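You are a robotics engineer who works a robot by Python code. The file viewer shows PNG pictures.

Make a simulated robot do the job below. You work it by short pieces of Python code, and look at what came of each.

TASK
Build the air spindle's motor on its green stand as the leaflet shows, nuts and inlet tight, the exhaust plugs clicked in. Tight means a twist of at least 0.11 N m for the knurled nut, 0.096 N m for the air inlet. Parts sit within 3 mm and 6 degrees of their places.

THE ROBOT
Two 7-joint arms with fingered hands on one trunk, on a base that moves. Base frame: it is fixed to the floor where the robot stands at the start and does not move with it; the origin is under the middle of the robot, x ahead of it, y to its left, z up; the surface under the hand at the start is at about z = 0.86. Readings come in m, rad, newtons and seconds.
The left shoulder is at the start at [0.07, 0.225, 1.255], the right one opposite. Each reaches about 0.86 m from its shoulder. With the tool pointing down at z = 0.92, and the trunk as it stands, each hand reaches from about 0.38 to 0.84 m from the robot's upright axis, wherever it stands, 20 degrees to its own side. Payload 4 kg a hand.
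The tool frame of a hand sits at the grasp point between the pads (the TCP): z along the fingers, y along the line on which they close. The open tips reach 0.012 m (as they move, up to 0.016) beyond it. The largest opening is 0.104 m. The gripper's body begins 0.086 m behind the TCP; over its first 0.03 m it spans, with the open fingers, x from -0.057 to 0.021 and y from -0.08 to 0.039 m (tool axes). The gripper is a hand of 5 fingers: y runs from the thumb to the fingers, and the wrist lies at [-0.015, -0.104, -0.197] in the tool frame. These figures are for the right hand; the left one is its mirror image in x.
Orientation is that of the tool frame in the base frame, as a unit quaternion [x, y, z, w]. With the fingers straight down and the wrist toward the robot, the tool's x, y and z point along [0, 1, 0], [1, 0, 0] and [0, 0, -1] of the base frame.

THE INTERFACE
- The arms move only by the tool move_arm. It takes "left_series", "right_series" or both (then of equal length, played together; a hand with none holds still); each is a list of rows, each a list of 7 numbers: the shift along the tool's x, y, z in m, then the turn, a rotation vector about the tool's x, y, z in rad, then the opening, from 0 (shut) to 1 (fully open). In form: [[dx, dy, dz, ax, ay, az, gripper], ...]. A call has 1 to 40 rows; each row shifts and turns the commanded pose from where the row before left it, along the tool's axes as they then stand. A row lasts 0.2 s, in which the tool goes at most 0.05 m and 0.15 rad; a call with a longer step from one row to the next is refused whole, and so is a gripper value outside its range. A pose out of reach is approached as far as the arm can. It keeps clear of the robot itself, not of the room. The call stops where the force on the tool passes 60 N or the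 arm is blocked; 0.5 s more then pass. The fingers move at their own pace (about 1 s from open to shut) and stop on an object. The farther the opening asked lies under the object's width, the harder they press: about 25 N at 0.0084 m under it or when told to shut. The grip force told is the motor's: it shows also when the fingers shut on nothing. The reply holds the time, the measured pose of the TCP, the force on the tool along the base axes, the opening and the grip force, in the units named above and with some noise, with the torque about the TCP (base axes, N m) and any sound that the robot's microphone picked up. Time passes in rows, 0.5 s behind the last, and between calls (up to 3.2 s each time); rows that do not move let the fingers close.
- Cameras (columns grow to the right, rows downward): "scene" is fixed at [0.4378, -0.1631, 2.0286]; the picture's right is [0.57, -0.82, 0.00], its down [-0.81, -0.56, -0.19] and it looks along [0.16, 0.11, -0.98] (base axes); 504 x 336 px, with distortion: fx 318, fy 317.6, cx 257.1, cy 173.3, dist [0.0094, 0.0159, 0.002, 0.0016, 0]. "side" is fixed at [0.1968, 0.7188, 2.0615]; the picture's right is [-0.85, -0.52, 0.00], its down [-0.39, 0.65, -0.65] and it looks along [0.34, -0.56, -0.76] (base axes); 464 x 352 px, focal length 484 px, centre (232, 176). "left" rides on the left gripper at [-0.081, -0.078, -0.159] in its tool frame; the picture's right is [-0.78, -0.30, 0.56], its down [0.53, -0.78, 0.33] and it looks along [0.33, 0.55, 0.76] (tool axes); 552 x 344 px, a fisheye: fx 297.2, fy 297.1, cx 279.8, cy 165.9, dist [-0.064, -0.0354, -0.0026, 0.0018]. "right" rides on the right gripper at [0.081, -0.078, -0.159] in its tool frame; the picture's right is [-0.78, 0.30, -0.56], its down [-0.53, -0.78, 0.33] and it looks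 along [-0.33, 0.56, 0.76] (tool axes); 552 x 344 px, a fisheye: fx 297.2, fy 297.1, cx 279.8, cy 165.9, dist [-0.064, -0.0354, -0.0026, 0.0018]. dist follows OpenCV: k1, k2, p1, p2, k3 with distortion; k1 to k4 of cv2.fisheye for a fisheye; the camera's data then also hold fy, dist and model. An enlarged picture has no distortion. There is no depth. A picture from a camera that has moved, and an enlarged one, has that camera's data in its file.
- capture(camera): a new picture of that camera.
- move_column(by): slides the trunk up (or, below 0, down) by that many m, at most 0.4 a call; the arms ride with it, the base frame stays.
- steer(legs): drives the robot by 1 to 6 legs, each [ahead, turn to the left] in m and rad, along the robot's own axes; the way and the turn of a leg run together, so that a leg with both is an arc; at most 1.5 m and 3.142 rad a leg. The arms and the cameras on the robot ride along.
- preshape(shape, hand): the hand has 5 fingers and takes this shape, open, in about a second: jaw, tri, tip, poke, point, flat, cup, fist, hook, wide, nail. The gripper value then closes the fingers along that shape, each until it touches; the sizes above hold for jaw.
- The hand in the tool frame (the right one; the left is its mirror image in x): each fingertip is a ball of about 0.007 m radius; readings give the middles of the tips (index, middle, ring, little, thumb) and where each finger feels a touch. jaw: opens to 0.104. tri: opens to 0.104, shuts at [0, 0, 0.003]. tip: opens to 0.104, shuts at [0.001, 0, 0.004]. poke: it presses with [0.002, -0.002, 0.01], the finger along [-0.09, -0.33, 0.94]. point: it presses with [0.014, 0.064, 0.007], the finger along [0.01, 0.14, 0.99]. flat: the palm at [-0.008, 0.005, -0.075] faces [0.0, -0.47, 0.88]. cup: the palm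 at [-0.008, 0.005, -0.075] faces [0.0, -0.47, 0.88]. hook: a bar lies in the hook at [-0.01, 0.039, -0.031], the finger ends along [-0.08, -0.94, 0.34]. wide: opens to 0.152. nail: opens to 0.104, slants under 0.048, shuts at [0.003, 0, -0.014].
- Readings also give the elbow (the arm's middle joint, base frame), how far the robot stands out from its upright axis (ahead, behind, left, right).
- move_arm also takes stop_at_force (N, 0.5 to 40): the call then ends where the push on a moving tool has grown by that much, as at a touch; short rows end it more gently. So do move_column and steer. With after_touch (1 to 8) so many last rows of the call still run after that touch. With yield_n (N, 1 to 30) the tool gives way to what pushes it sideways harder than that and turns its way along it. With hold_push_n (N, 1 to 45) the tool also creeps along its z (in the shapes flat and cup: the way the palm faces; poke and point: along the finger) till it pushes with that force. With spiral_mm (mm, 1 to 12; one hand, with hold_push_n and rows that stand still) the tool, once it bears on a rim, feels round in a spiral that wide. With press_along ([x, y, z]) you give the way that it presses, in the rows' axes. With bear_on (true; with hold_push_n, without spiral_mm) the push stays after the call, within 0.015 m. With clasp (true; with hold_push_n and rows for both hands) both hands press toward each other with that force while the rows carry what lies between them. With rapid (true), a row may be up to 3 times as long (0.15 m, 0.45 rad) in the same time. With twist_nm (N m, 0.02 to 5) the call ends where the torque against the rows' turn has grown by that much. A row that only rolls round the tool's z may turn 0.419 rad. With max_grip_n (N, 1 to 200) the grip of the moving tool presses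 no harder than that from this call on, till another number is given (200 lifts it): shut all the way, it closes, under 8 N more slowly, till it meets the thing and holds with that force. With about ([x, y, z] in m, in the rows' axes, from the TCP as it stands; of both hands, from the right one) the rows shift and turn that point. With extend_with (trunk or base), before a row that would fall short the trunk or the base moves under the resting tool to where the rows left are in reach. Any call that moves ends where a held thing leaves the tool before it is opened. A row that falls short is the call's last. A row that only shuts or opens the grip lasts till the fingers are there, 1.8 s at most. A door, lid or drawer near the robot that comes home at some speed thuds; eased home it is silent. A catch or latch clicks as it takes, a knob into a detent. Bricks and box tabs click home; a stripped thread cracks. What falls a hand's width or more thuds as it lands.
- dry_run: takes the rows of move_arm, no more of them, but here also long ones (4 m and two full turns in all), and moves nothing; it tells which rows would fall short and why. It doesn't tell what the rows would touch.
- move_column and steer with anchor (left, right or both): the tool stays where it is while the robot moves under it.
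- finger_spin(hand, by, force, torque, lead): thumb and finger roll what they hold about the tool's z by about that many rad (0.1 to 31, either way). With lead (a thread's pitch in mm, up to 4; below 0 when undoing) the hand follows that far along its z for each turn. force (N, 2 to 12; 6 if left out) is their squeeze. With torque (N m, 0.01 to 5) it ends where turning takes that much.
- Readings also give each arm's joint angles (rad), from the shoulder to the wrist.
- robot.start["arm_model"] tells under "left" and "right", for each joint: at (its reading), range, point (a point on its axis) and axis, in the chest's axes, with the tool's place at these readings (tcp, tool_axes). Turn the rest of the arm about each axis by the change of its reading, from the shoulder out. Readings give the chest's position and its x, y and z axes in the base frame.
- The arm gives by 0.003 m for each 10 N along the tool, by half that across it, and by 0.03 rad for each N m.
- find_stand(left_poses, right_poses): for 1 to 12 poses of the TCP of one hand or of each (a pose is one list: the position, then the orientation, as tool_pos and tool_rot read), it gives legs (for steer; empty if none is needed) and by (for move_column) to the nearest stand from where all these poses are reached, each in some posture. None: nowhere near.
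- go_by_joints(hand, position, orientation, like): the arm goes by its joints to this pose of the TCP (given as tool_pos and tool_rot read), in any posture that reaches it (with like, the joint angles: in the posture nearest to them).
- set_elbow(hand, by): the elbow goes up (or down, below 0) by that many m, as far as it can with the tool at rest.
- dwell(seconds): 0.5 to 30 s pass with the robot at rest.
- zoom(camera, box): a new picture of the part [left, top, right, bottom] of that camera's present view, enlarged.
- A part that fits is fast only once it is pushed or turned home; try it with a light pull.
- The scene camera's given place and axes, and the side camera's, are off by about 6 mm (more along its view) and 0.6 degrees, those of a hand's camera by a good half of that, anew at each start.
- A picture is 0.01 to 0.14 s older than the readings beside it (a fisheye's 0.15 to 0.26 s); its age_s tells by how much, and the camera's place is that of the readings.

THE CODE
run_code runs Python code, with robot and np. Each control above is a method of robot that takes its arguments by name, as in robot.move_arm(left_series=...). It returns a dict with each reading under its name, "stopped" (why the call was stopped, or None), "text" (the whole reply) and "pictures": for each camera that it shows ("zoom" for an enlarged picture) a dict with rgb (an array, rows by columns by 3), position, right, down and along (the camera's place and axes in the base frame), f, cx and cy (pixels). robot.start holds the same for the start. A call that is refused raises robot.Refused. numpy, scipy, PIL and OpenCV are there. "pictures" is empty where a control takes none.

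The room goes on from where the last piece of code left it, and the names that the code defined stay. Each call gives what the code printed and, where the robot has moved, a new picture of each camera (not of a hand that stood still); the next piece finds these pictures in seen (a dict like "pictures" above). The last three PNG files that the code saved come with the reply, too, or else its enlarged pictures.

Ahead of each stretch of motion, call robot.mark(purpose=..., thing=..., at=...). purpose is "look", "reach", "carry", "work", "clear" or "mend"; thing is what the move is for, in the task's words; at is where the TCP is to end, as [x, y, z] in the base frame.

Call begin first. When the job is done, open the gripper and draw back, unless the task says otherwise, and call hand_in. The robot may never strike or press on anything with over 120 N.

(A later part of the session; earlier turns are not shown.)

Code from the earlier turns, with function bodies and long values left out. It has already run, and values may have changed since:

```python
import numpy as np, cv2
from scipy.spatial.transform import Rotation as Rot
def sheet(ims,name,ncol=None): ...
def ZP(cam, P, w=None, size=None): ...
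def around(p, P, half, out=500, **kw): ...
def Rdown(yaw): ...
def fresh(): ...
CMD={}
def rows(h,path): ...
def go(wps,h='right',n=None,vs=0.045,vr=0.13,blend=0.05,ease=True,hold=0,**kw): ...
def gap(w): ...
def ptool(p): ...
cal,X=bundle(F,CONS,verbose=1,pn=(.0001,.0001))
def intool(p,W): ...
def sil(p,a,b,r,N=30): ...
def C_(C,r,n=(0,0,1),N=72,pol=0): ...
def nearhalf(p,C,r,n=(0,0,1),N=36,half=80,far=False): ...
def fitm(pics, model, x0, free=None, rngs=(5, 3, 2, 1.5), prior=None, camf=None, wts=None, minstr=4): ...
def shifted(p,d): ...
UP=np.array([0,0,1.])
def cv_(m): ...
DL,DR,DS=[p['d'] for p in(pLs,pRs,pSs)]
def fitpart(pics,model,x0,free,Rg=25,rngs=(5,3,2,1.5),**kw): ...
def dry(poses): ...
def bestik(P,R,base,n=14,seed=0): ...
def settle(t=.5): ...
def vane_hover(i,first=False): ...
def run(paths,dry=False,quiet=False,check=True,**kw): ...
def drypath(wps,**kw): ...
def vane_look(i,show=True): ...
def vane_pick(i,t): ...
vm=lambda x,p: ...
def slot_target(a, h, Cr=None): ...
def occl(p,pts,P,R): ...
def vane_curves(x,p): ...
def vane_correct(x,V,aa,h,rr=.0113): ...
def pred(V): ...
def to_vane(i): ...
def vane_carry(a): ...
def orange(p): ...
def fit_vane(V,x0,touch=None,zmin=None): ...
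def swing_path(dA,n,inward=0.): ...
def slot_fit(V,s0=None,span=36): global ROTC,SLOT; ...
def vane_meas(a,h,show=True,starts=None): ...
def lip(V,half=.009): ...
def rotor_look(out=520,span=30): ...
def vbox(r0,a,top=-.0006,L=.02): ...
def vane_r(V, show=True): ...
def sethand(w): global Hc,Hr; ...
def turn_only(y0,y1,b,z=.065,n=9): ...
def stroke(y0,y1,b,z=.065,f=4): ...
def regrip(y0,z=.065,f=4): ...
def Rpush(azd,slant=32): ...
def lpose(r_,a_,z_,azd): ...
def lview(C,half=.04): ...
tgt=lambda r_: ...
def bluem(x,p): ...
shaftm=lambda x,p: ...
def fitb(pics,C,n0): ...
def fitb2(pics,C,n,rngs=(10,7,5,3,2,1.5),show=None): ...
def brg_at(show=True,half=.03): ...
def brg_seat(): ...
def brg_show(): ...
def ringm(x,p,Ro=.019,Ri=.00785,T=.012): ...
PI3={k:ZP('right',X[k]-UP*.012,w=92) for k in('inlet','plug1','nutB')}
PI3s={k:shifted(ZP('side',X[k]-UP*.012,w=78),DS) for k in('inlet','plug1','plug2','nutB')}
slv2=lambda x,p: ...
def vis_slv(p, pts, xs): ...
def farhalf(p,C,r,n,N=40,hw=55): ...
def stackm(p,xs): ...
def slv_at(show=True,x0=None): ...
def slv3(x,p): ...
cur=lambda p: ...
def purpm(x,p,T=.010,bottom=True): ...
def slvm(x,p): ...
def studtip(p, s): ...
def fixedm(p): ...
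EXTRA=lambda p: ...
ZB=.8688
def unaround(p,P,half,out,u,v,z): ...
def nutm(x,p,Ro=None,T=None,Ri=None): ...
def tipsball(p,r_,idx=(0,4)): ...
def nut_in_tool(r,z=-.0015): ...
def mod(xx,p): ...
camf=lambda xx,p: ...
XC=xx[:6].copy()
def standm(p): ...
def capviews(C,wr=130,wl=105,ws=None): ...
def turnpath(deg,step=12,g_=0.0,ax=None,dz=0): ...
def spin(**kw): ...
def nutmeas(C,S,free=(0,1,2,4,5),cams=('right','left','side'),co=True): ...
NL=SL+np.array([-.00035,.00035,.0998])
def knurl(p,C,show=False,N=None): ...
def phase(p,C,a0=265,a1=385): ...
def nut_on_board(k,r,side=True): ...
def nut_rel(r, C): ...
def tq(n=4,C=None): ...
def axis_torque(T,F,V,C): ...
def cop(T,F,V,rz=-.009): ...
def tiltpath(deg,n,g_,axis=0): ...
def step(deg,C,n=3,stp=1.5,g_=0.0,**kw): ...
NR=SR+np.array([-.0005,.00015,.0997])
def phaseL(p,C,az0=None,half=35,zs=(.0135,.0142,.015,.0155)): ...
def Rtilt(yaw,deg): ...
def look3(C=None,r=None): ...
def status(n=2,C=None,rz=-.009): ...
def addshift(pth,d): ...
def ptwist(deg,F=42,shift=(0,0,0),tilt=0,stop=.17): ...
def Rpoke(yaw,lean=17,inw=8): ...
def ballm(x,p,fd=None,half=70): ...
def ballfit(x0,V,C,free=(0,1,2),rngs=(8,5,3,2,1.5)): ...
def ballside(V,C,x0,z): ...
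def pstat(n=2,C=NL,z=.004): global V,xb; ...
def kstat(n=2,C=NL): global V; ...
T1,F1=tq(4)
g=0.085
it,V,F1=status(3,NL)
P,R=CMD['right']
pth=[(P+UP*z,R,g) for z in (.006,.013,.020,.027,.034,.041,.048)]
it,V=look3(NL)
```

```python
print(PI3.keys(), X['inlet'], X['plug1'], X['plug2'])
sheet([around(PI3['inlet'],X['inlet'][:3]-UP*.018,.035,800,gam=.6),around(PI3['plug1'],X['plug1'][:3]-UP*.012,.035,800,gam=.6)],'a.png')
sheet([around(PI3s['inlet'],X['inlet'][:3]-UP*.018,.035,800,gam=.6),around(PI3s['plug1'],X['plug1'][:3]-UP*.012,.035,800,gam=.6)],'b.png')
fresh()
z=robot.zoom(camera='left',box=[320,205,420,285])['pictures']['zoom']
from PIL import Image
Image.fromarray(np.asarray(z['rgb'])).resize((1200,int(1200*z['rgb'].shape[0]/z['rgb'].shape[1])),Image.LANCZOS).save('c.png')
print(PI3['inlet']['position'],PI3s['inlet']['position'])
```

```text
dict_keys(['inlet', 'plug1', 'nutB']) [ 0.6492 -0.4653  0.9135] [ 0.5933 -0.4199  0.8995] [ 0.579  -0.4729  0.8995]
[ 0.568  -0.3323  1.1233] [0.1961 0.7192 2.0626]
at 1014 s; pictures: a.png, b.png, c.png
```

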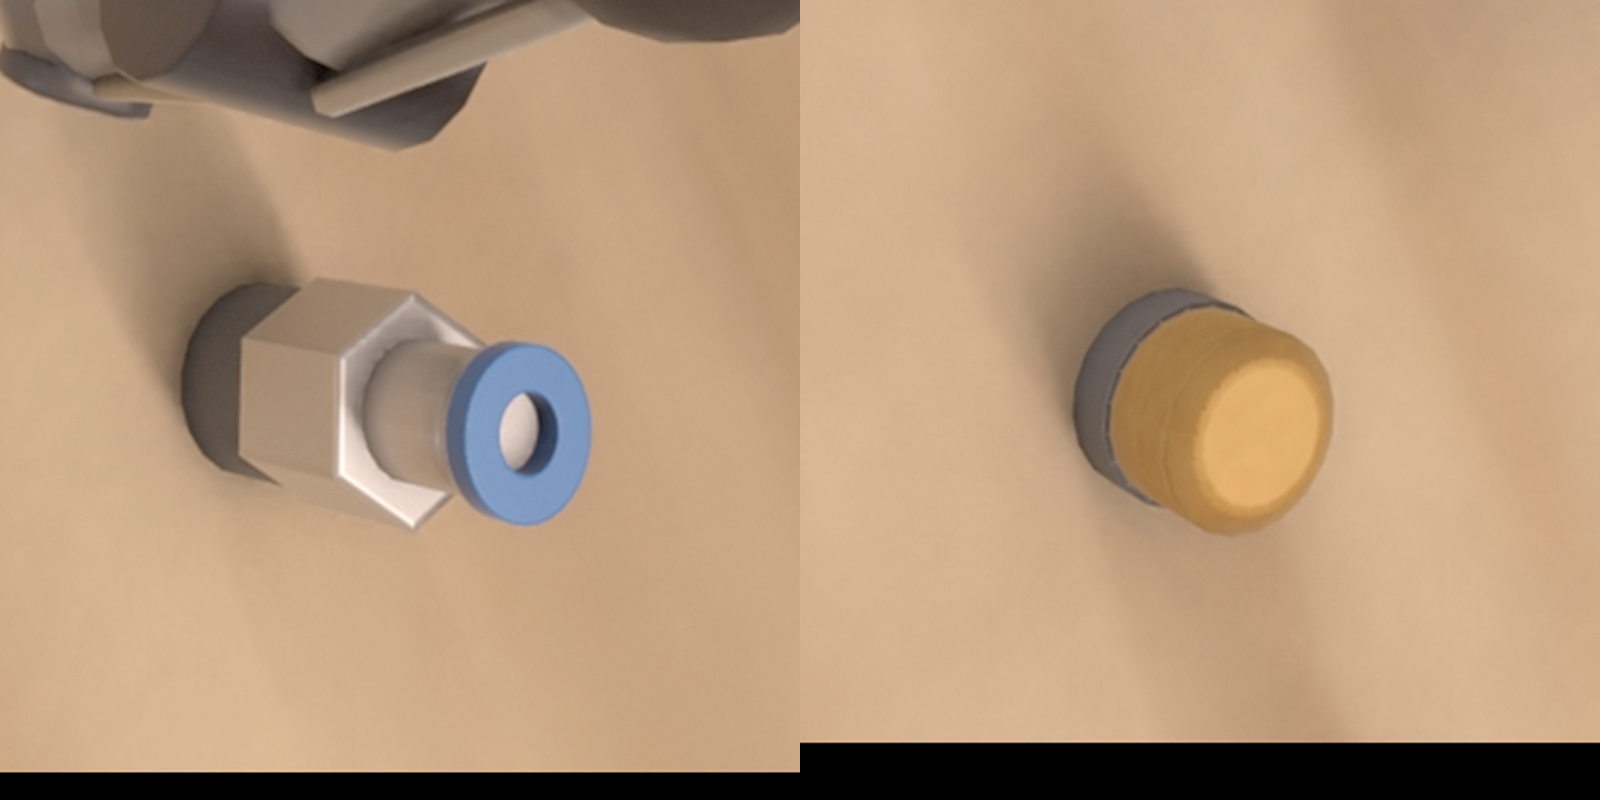

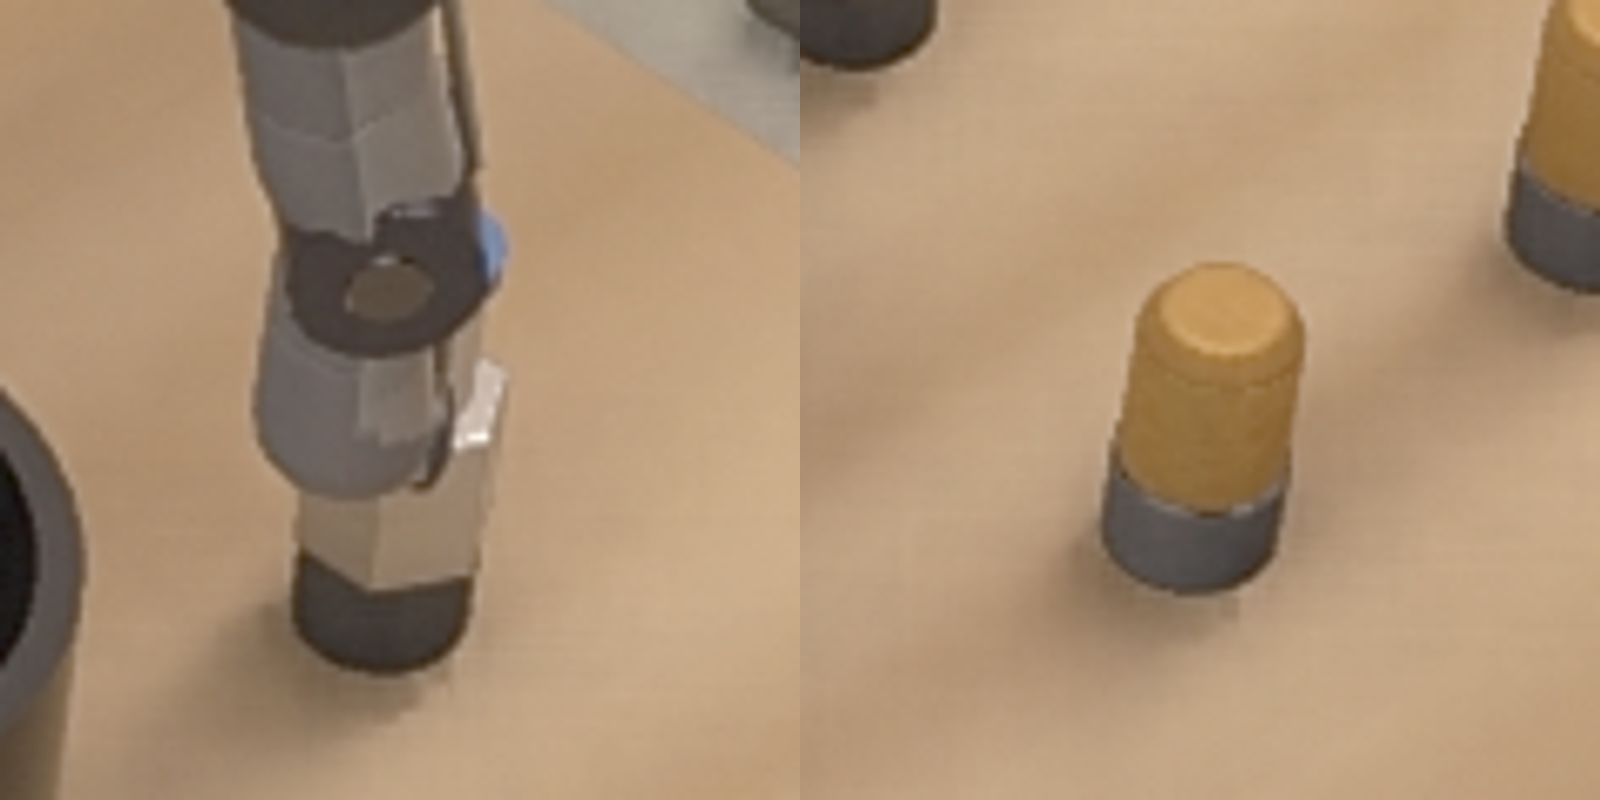

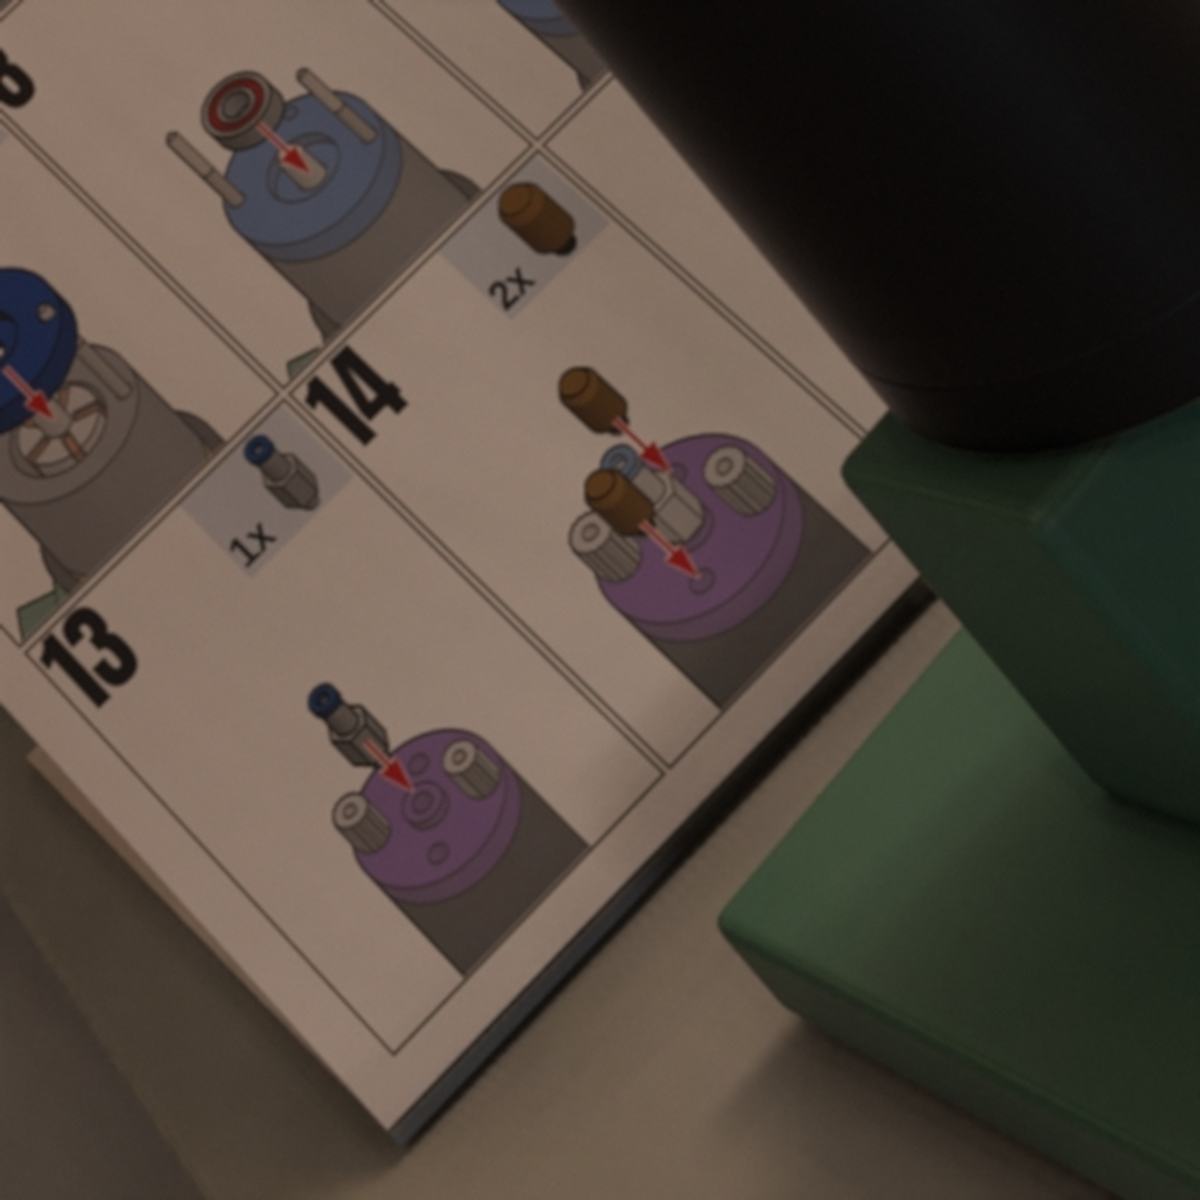

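```python
fresh()
ps=shifted(ZP('side',X['inlet'][:3]-UP*.02),DS); pc=ZP('scene',X['inlet'][:3]-UP*.02); pr=PI3['inlet']
# x: top centre(3), hex az, tilt x, tilt y ; dims in DI
DI=dict(rb=.0065,tb=.003,rn=.0055,hn=.016,Rc=.009,hh=.019,rs=.004,ls=.007)
def inletm(x,p,D=None,stem=False):
    D=dict(DI) if D is None else D
    if len(x)>6: D=dict(D,rb=x[6],tb=x[7],rn=x[8],hn=x[9],Rc=x[10],hh=x[11])
    n=np.array([x[4],x[5],1.]); n/=np.linalg.norm(n); C=x[:3]; e1=np.array([1.,0,0]); e1=e1-n*(e1@n); e1/=np.linalg.norm(e1); e2=np.cross(n,e1)
    m=[C_(C,D['rb'],n,40),nearhalf(p,C-n*D['tb'],D['rb'],n,20,70)]+sil(p,C-n*(D['tb']+.004),C-n*(D['hn']-.003),D['rn'],8)
    v=p['position']-C; cor=[D['Rc']*(e1*np.cos(x[3]+k*np.pi/3)+e2*np.sin(x[3]+k*np.pi/3)) for k in range(7)]
    seg=lambda a,b,N=8:(np.linspace(a+(b-a)*.12,b-(b-a)*.12,N),False,0)
    vis=[(cor[k]+cor[k+1])@(p['position']-(C-n*D['hn']+(cor[k]+cor[k+1])/2))>0 for k in range(6)]
    T=C-n*D['hn']; Bo=T-n*D['hh']
    for k in range(6):
        if vis[k]: m+=[seg(T+cor[k],T+cor[k+1]),seg(Bo+cor[k],Bo+cor[k+1])]
        if vis[k] or vis[k-1]: m.append(seg(T+cor[k],Bo+cor[k],12))
    if stem: m+=sil(p,Bo-n*.002,Bo-n*(D['ls']-.001),D['rs'],6)+[nearhalf(p,Bo-n*D['ls'],D['rs'],n,14,60)]
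    return m
x0=np.r_[X['inlet'][:3],np.radians(30),0,0]
Cv=X['inlet'][:3]-UP*.02
sheet([around(p,Cv,.03,620,gam=.6,curves=cv_(inletm(x0,p))) for p in (pr,ps,pc)],'a.png')
```

```text
at 1014 s; pictures: a.png
```

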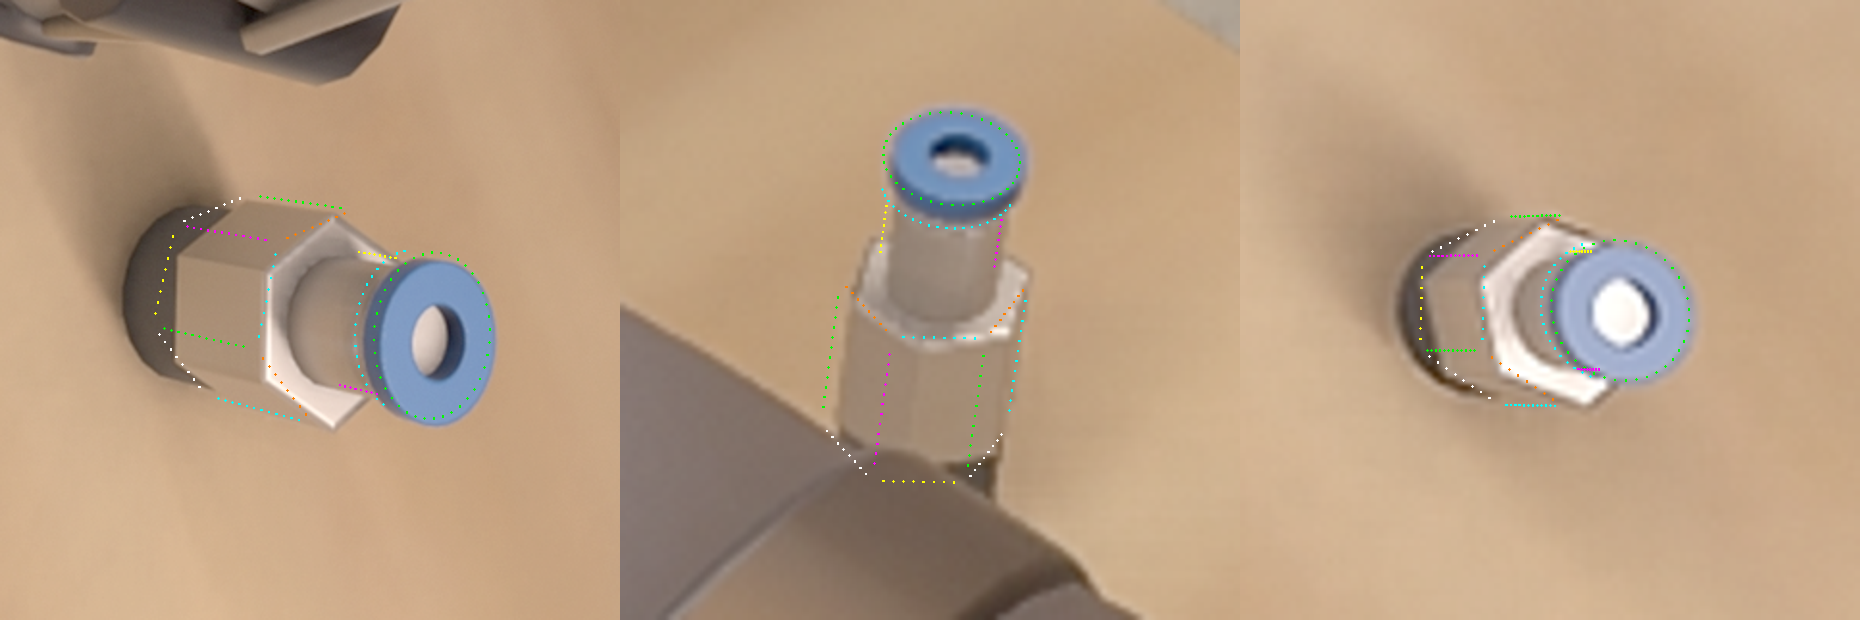

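```python
x0=np.r_[X['inlet'][:3]+[.0003,-.0005,0],np.radians(46),0,0,.0065,.002,.0052,.016,.0087,.0165]
x,q=fitm([pr],inletm,x0,free=(0,1,3,6,7,8,9,10,11),rngs=(8,6,4,3,2,1.5)); print(q,x[:3],np.degrees(x[3]),np.round(x[6:]*1e3,2))
xs,q=fitm([ps],inletm,x,free=(0,1),rngs=(6,4,3,2,1.5)); print(q,xs[:3])
xc,q=fitm([pc],inletm,x,free=(0,1,3),rngs=(6,4,3,2,1.5)); print(q,xc[:3],np.degrees(xc[3]))
sheet([around(p,Cv,.03,620,gam=.6,curves=cv_(inletm(xx,p))) for p,xx in ((pr,x),(ps,xs),(pc,xc))],'a.png')
xI=x.copy()
```

```text
[(0.14, 137, 156)] [ 0.6492 -0.4662  0.9135] 45.20380673677045 [ 6.46  0.01  5.44 16.59  9.12 16.52]
[(0.12, 115, 143)] [ 0.6488 -0.4661  0.9135]
Traceback (most recent call last):
  File "code337", line 4, in <module>
    xc,q=fitm([pc],inletm,x,free=(0,1,3),rngs=(6,4,3,2,1.5)); print(q,xc[:3],np.degrees(xc[3]))
         ~~~~^^^^^^^^^^^^^^^^^^^^^^^^^^^^^^^^^^^^^^^^^^^^^^^
ValueError: operands could not be broadcast together with shapes (12,2) (8,2)
at 1014 s; pictures: none, as the robot has not moved
```

```python
DI=dict(rb=.0065,tb=.002,rn=.0054,hn=.0166,Rc=.0091,hh=.0165,rs=.004,ls=.007)
def mkinlet(xr,stem=False,hexs=True):
    def f(x,p):
        D=dict(DI)
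        if len(x)>6: D=dict(D,rb=x[6],tb=x[7],rn=x[8],hn=x[9],Rc=x[10],hh=x[11])
        if len(x)>12: D=dict(D,rs=x[12],ls=x[13])
        def frame(x):
            n=np.array([x[4],x[5],1.]); n/=np.linalg.norm(n); e1=np.array([1.,0,0]); e1=e1-n*(e1@n); e1/=np.linalg.norm(e1); e2=np.cross(n,e1)
            return n,[D['Rc']*(e1*np.cos(x[3]+k*np.pi/3)+e2*np.sin(x[3]+k*np.pi/3)) for k in range(7)]
        n,cor=frame(x); C=x[:3]; n0,c0=frame(xr)
        m=[C_(C,D['rb'],n,40),nearhalf(p,C-n*D['tb'],D['rb'],n,20,70)]+sil(p,C-n*(D['tb']+.004),C-n*(D['hn']-.003),D['rn'],8)
        seg=lambda a,b,N=8:(np.linspace(a+(b-a)*.12,b-(b-a)*.12,N),False,0)
        vis=[(c0[k]+c0[k+1])@(p['position']-(xr[:3]-n0*.0166+(c0[k]+c0[k+1])/2))>0 for k in range(6)]
        T=C-n*D['hn']; Bo=T-n*D['hh']
        for k in range(6 if hexs else 0):
            if vis[k]: m+=[seg(T+cor[k],T+cor[k+1]),seg(Bo+cor[k],Bo+cor[k+1])]
            if vis[k] or vis[k-1]: m.append(seg(T+cor[k],Bo+cor[k],12))
        if stem: m+=sil(p,Bo-n*.003,Bo-n*(D['ls']-.0008),D['rs'],6)+[nearhalf(p,Bo-n*D['ls'],D['rs'],n,14,60)]
        return m
    return f
x0=np.r_[x[:6]]
x,q=fitm([pr],mkinlet(x0),x0,free=(0,1,3),rngs=(4,3,2,1.5)); print(q,x[:3],np.degrees(x[3]))
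xs,q=fitm([ps],mkinlet(x),x,free=(0,1),rngs=(6,4,3,2,1.5)); print(q,xs[:3])
xc,q=fitm([pc],mkinlet(x),x,free=(0,1,3),rngs=(6,4,3,2,1.5)); print(q,xc[:3],np.degrees(xc[3]))
sheet([around(p,Cv,.03,620,gam=.6,curves=cv_(mkinlet(x)(xx,p))) for p,xx in ((pr,x),(ps,xs),(pc,xc))],'a.png')
xI=x.copy(); print(XC, (xI[2]-ZB)*1e3)
```

```text
[(0.2, 123, 144)] [ 0.6492 -0.4662  0.9135] 45.20668184306881
[(0.23, 116, 148)] [ 0.6488 -0.466   0.9135]
[(0.5, 87, 119)] [ 0.6495 -0.4657  0.9135] 79.31818538009941
[ 0.7487  0.2837  1.0485 -0.1187  0.      0.    ] 44.68799133826285
at 1014 s; pictures: a.png
```

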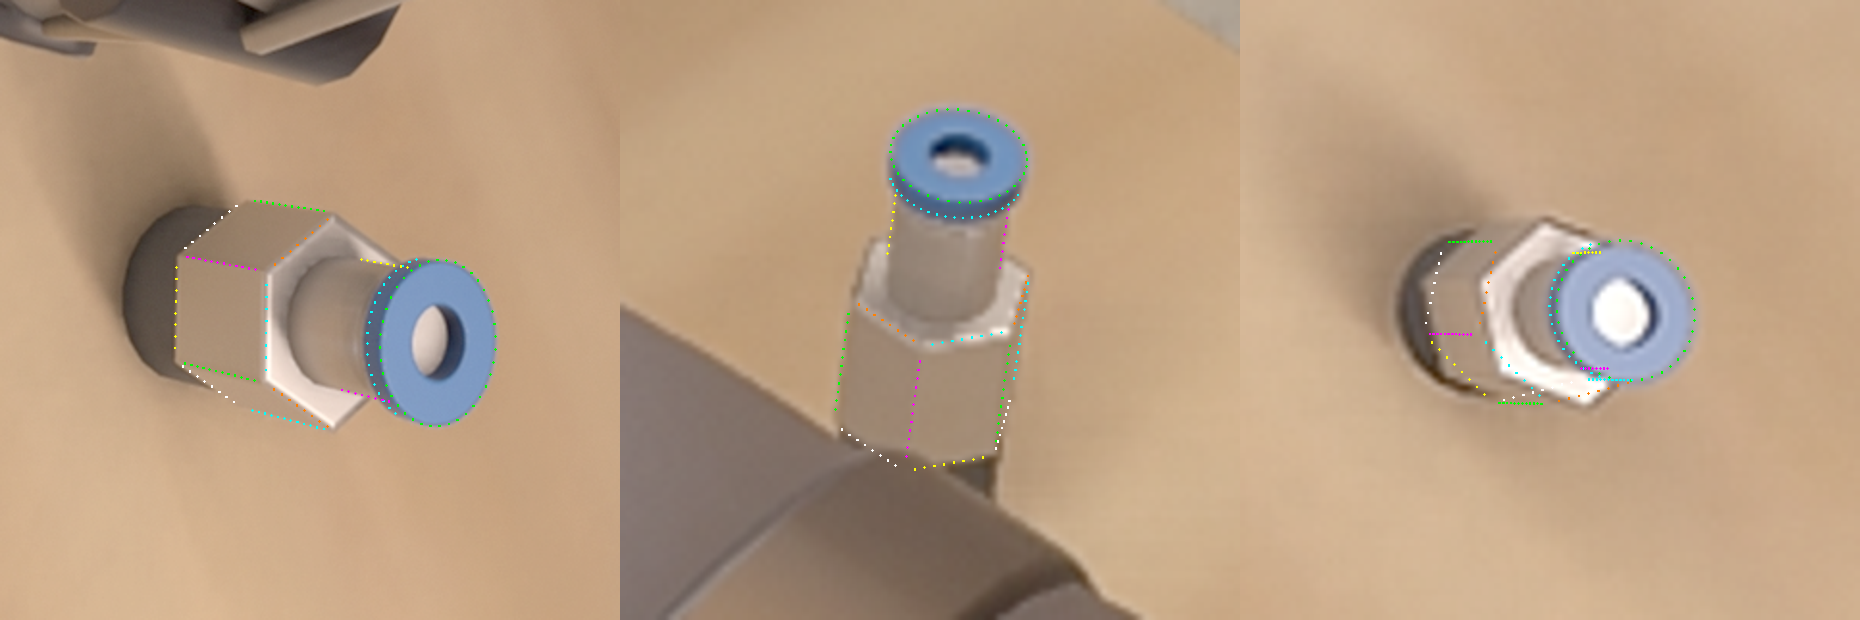

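```python
CMD['right']=ptool(V['right'])
WANT=np.array([.0007,-.0006,-.0055])
Rk=Rdown(-40); Pk=xI[:3]-Rk@np.array([WANT[0],WANT[1],.020]); go_=gap(.026)
robot.mark(purpose='reach',thing='air inlet',at=[float(v) for v in xI[:3]-Rk@WANT])
P,R=CMD['right']
r=go([(P+np.array([-.005,-.02,.03]),Rdown(20),.1),(np.array([.71,.03,1.09]),Rdown(-5),go_),(Pk+np.array([.005,.06,.06]),Rdown(-36),go_),(Pk,Rk,go_)],hold=3)
def inlet_on_board(r,x0,free=(0,1,3)):
    fresh(); p=ZP('right',x0[:3]-UP*.015,w=110); f=mkinlet(x0)
    x,q=fitpart([p],f,x0,free); it=intool(p,x[:3]); print(q,x[:3],'az %.1f'%np.degrees(x[3]),'in tool',np.round(it*1e3,2))
    ps=shifted(ZP('side',x0[:3]-UP*.015),DS)
    sheet([around(p,x[:3]-UP*.012,.035,800,gam=.6,curves=cv_(f(x,p)+tipsball(p,r))),around(ps,x[:3]-UP*.012,.035,800,gam=.6)],'a.png'); return x,it,p
x,it,p=inlet_on_board(r,xI)
```

```text
right P [ 0.6498 -0.467   0.9311] yaw -39.9 err [ 0.6  0.1 -2.4] [0.16 0.2  0.05] F [-0.6, 0.0, 0.3] T [-0.01, 0.06, 0.03] gap 0.0259 ff 0.1 cz 1.1892 right_mean force: [0.02, -0.13, -0.1] right joints allow a turn about the tool's z of: [2.443, -1.571]
[(0.28, 105, 127)] [ 0.6497 -0.4645  0.9135] az 45.0 in tool [ 0.23 -2.33 15.89]
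at 1019 s; pictures: scene, right, side, a.png
```

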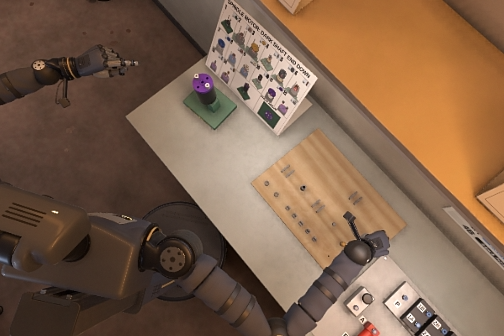

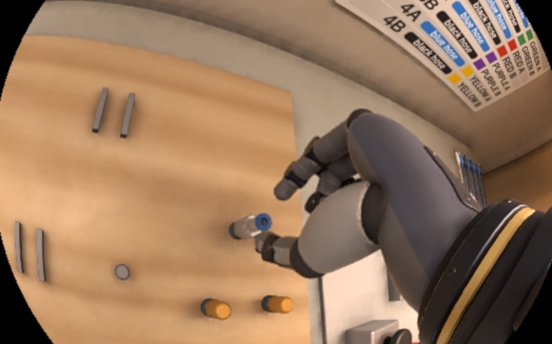

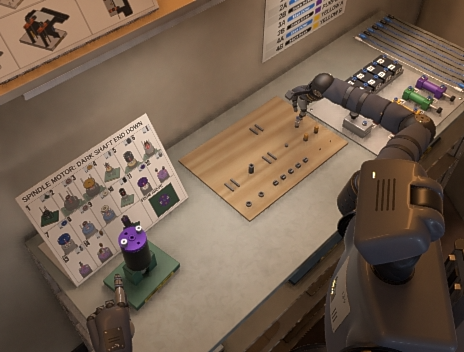

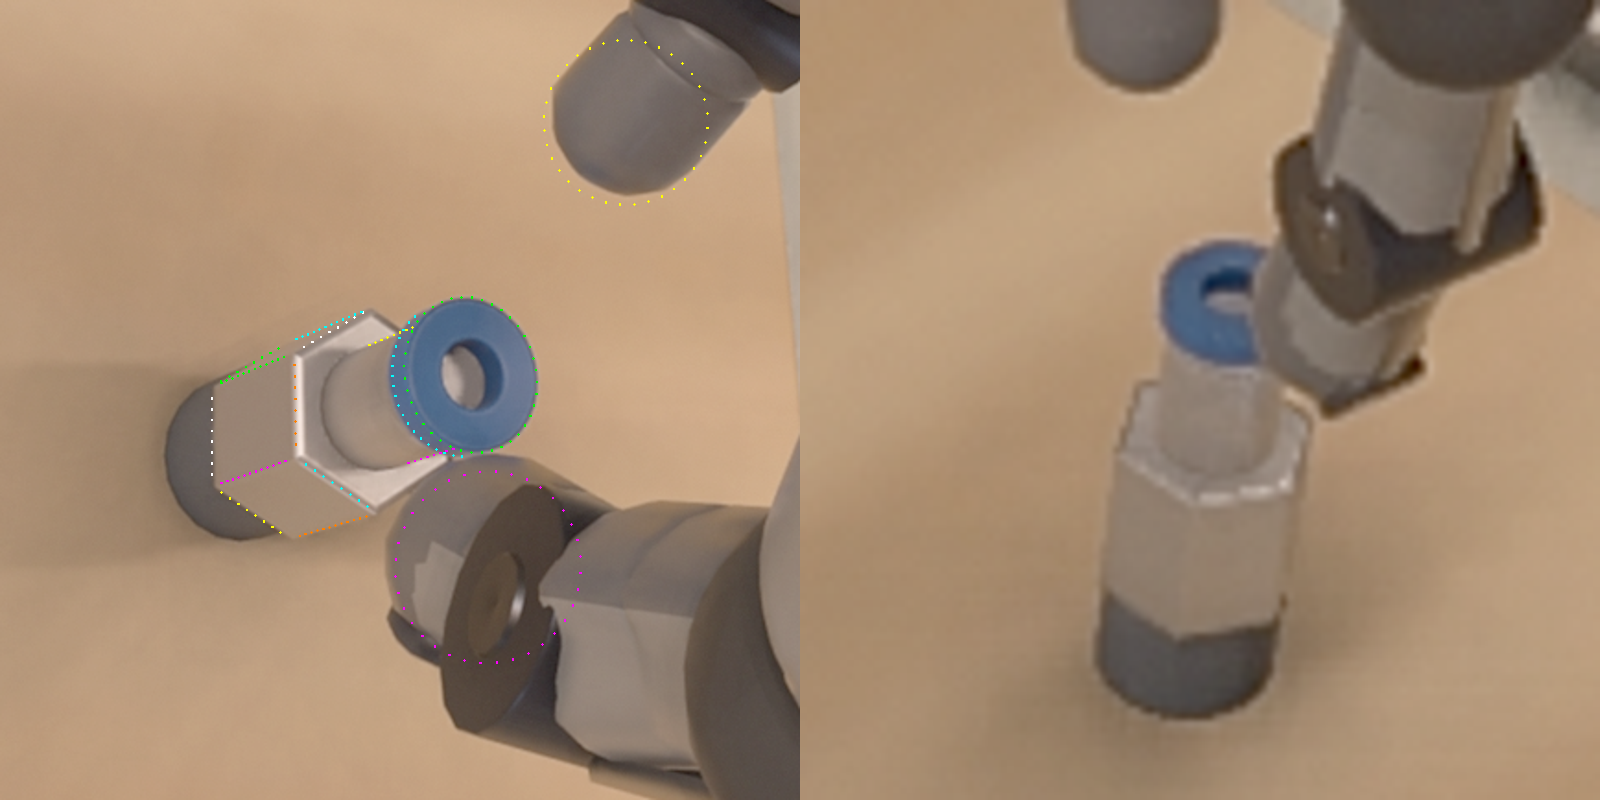

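```python
PP={k:ZP('right',X[k][:3]-UP*.012,w=100) for k in ('plug1','plug2')}
pA=p
P,R=CMD['right']; d=R@(it-WANT)
r=go([(P+np.array([d[0],d[1],-.004]),R,go_),(P+d,R,go_)],vs=.006,blend=.004,hold=3)
x,it,p=inlet_on_board(r,x); print(r['right_fingertips'][0],r['right_fingertips'][4])
x2,q=fitm([p],mkinlet(x),x,free=(0,1,2,3),rngs=(3,2,1.5)); print('free z',q,x2[:3],intool(p,x2[:3])*1e3)
```

```text
right P [ 0.6485 -0.4666  0.9089] yaw -39.9 err [ 0.9 -0.3 -3.2] [0.16 0.2  0.05] F [0.2, -0.3, -0.1] T [0.02, 0.0, 0.0] gap 0.0259 ff 0.1 cz 1.1923 right_mean force: [0.46, -0.15, -0.37] right joints allow a turn about the tool's z of: [2.443, -1.571]
[(0.37, 94, 116)] [ 0.6501 -0.464   0.9135] az 44.3 in tool [ 1.77 -1.47 -4.91]
[-0.0001, 0.0197, 0.0046] [-0.0003, -0.0213, 0.0026]
free z [(0.35, 94, 118)] [ 0.6501 -0.4642  0.9132] [ 1.6175 -1.3132 -4.6179]
at 1021 s; pictures: scene, right, side, a.png
```

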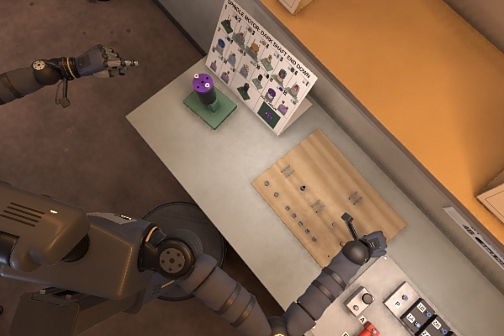

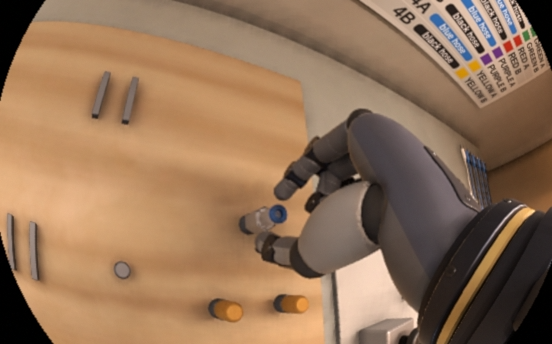

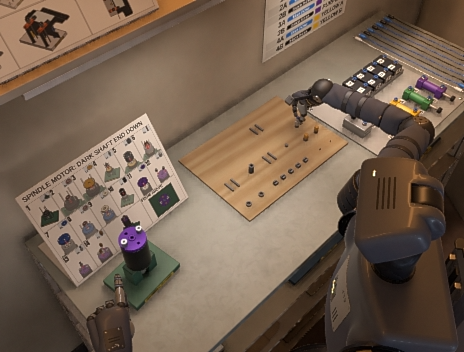

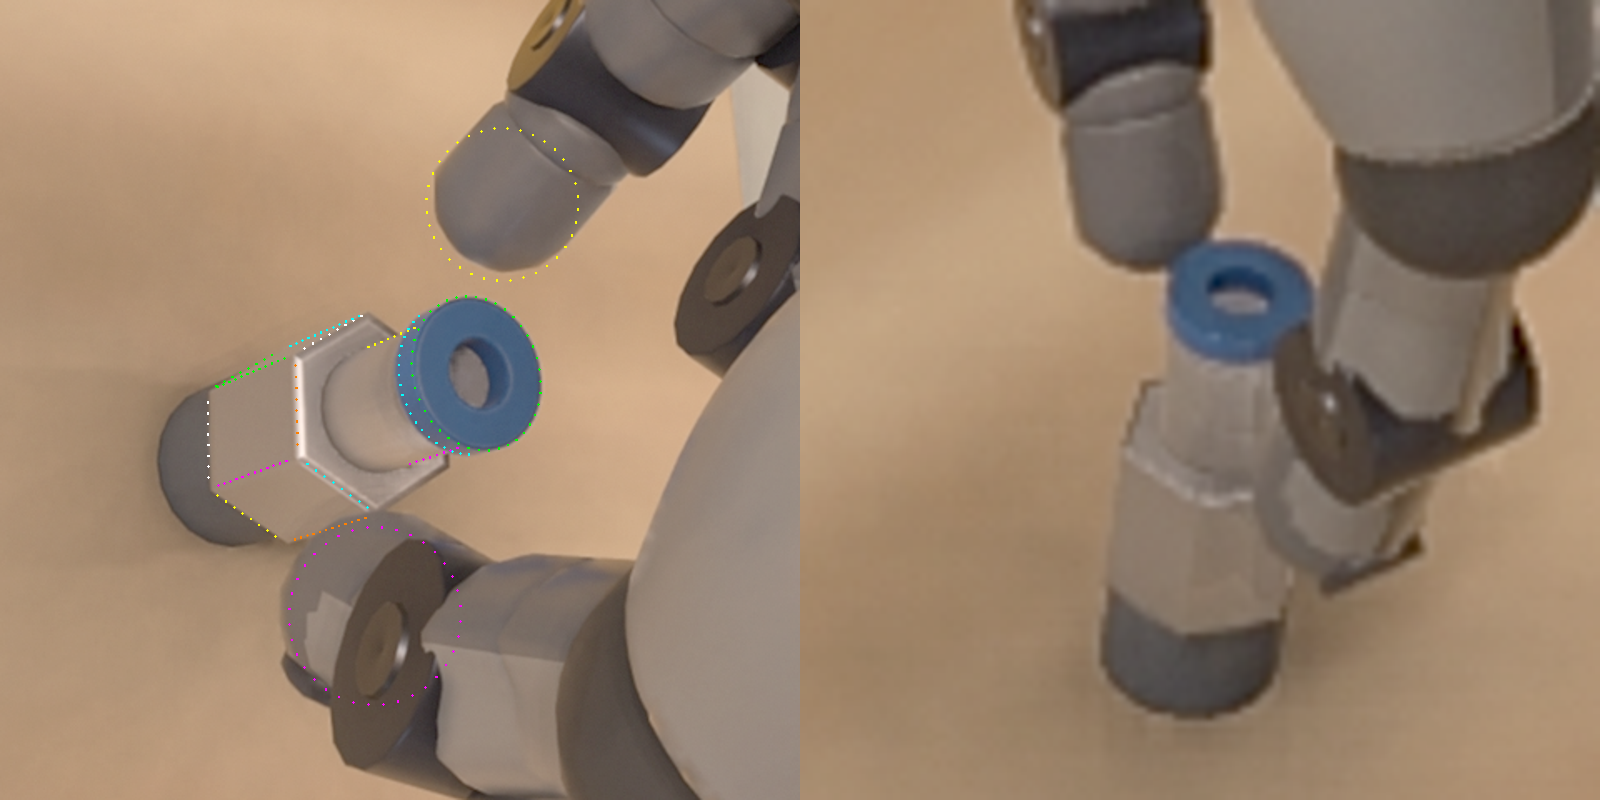

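```python
P,R=CMD['right']; d=R@np.array([.0012,-.0008,.0005])
g1=gap(.018)
r=run({'right':[(P+d*.6,R,gap(.022)),(P+d,R,g1),(P+d,R,g1),(P+d,R,g1),(P+d,R,g1)]},check=False)
x,it,p=inlet_on_board(r,x); print(r['right_fingertips'][0],r['right_fingertips'][4])
```

```text
right P [ 0.648  -0.4659  0.9099] yaw -39.9 err [0. 0. 0.] [0.16 0.2  0.05] F [-0.1, 0.7, -0.6] T [-0.01, 0.0, 0.02] gap 0.0193 ff 0.1 cz 1.1923 right_mean force: [0.04, 0.4, -0.41] right joints allow a turn about the tool's z of: [2.443, -1.571] stopped in row 4 (right hand): the held thing left the tool; the commanded pose is now the measured one
[(0.29, 82, 108)] [ 0.6488 -0.4617  0.9135] az 39.3 in tool [ 1.47 -1.01 -6.4 ]
[0.0, 0.0164, 0.0045] [-0.0007, -0.0163, 0.0038]
at 1023 s; pictures: scene, right, side, a.png
```

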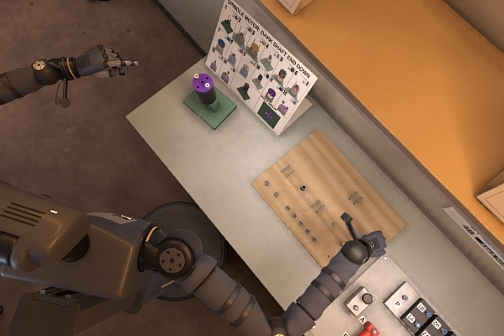

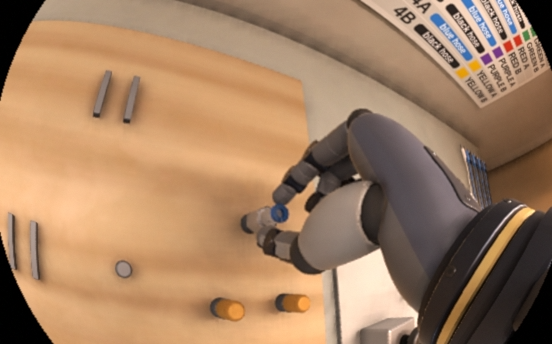

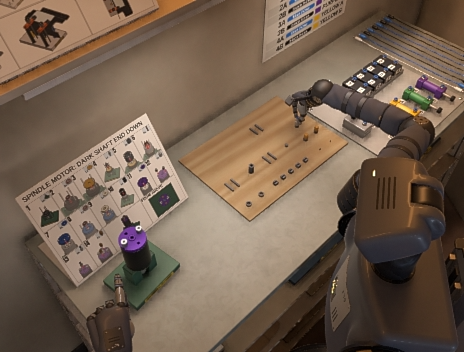

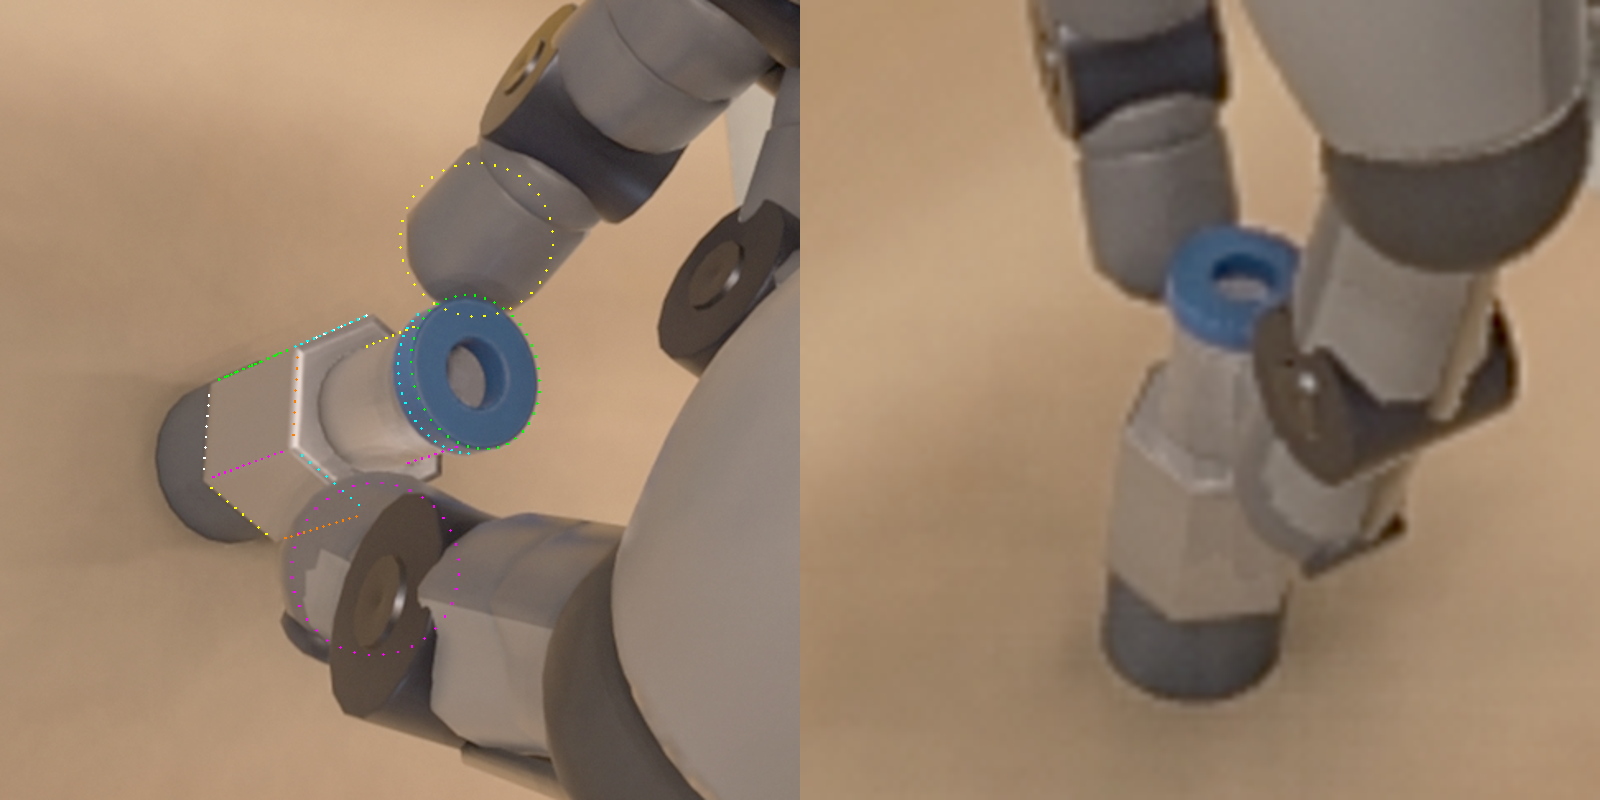

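```python
x2,q=fitm([p],mkinlet(x),x,free=(0,1,2,3),rngs=(3,2,1.5)); it2=intool(p,x2[:3]); print('free z',q,x2[:3],it2*1e3)
P,R=CMD['right']
if abs(it2[0]-.0005)<.0012:
    r=run({'right':[(P,R,0.)]*4},max_grip_n=8,check=False)
    x,it,p=inlet_on_board(r,x2); print(r['right_fingertips'][0],r['right_fingertips'][4])
    x2,q=fitm([p],mkinlet(x),x,free=(0,1,2,3,4,5),rngs=(3,2,1.5)); print('free',q,intool(p,x2[:3])*1e3,np.degrees(x2[3:]))
```

```text
free z [(0.24, 99, 116)] [ 0.6489 -0.4624  0.9122] [ 0.9521 -0.4693 -5.0671]
right P [ 0.6483 -0.4664  0.9101] yaw -39.9 err [ 0.3 -0.5  0.2] [0.16 0.2  0.05] F [0.9, 0.0, 0.1] T [0.03, -0.02, 0.0] gap 0.0087 ff 8.0 cz 1.1923 right_mean force: [0.27, -0.18, -0.08] right_touch: [[0.001, 0.0062, 0.004], -, -, -, [0.0017, -0.0056, 0.0014]] right joints allow a turn about the tool's z of: [2.443, -1.571]
[(0.29, 80, 101)] [ 0.6496 -0.4638  0.9122] az 38.6 in tool [ 0.63  0.4  -4.84]
[0.0022, 0.0102, 0.0037] [0.0002, -0.011, 0.0021]
free [(0.19, 97, 105)] [ 1.0095  0.0799 -5.5379] [40.4619  0.5952 -0.1879]
at 1025 s; pictures: scene, right, side, a.png
```

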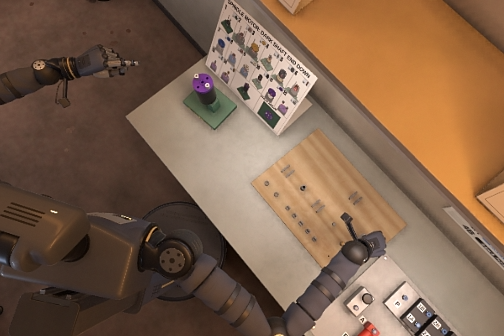

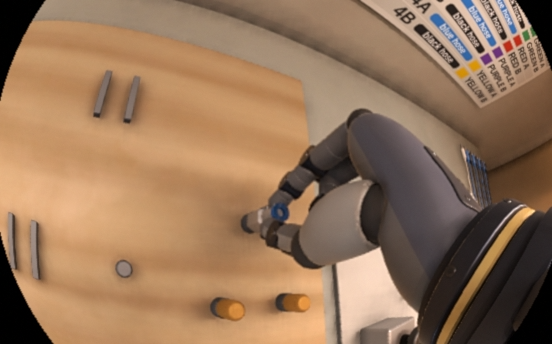

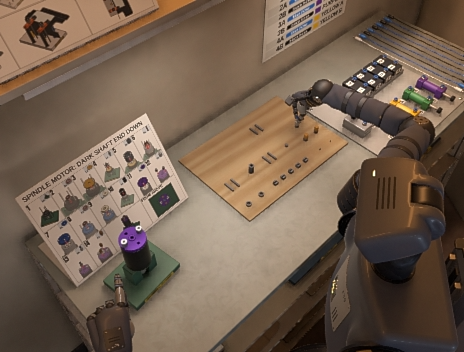

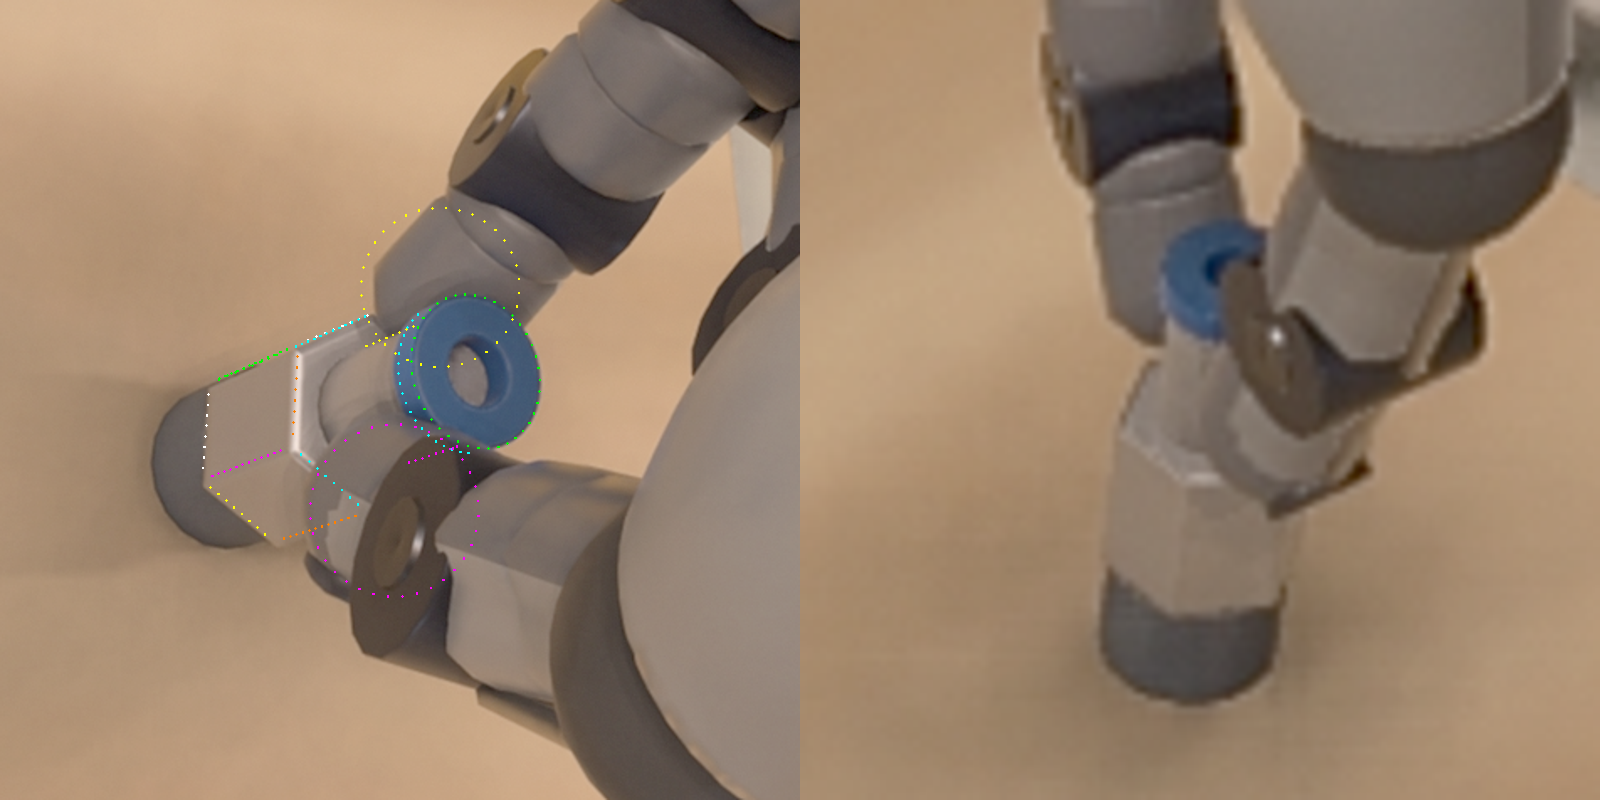

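```python
robot.mark(purpose='carry',thing='air inlet',at=[float(XC[0]),float(XC[1]),1.085])
P,R=CMD['right']
r=run({'right':[(P+UP*z,R,0.) for z in (.002,.005,.009,.014,.020,.026,.026,.026)]},check=False)
fresh(); C=x2[:3]+UP*.026
p=ZP('right',C-UP*.02,w=120); ps=shifted(ZP('side',C-UP*.02),DS)
x0=np.r_[C,x2[3],0,0]; x3,q=fitpart([p],mkinlet(x0),x0,(0,1,2,3,4,5)); print(q,intool(p,x3[:3])*1e3,np.degrees(x3[3:]))
f=mkinlet(x3,stem=True)
sheet([around(p,C-UP*.022,.035,800,gam=.6,curves=cv_(f(x3,p))),around(ps,C-UP*.022,.035,800,gam=.6,curves=cv_(f(x3,ps)))],'a.png'); print(r['right_fingertips'][0],r['right_fingertips'][4])
```

```text
right P [ 0.6466 -0.4653  0.9349] yaw -39.9 err [-1.4  0.6 -1. ] [0.16 0.2  0.05] F [-0.1, 0.3, 0.1] T [0.01, -0.02, -0.03] gap 0.0088 ff 7.7 cz 1.1923 right_mean force: [-0.3, -0.16, -0.21] right_touch: [[0.001, 0.0066, 0.0039], -, -, -, [0.0008, -0.0053, 0.0019]] right joints allow a turn about the tool's z of: [2.443, -1.571]
[(0.14, 115, 128)] [ 0.8583  0.3748 -5.4276] [40.8403  1.4481 -1.5947]
[0.0022, 0.0102, 0.0037] [0.0002, -0.011, 0.0021]
at 1026 s; pictures: scene, right, side, a.png
```

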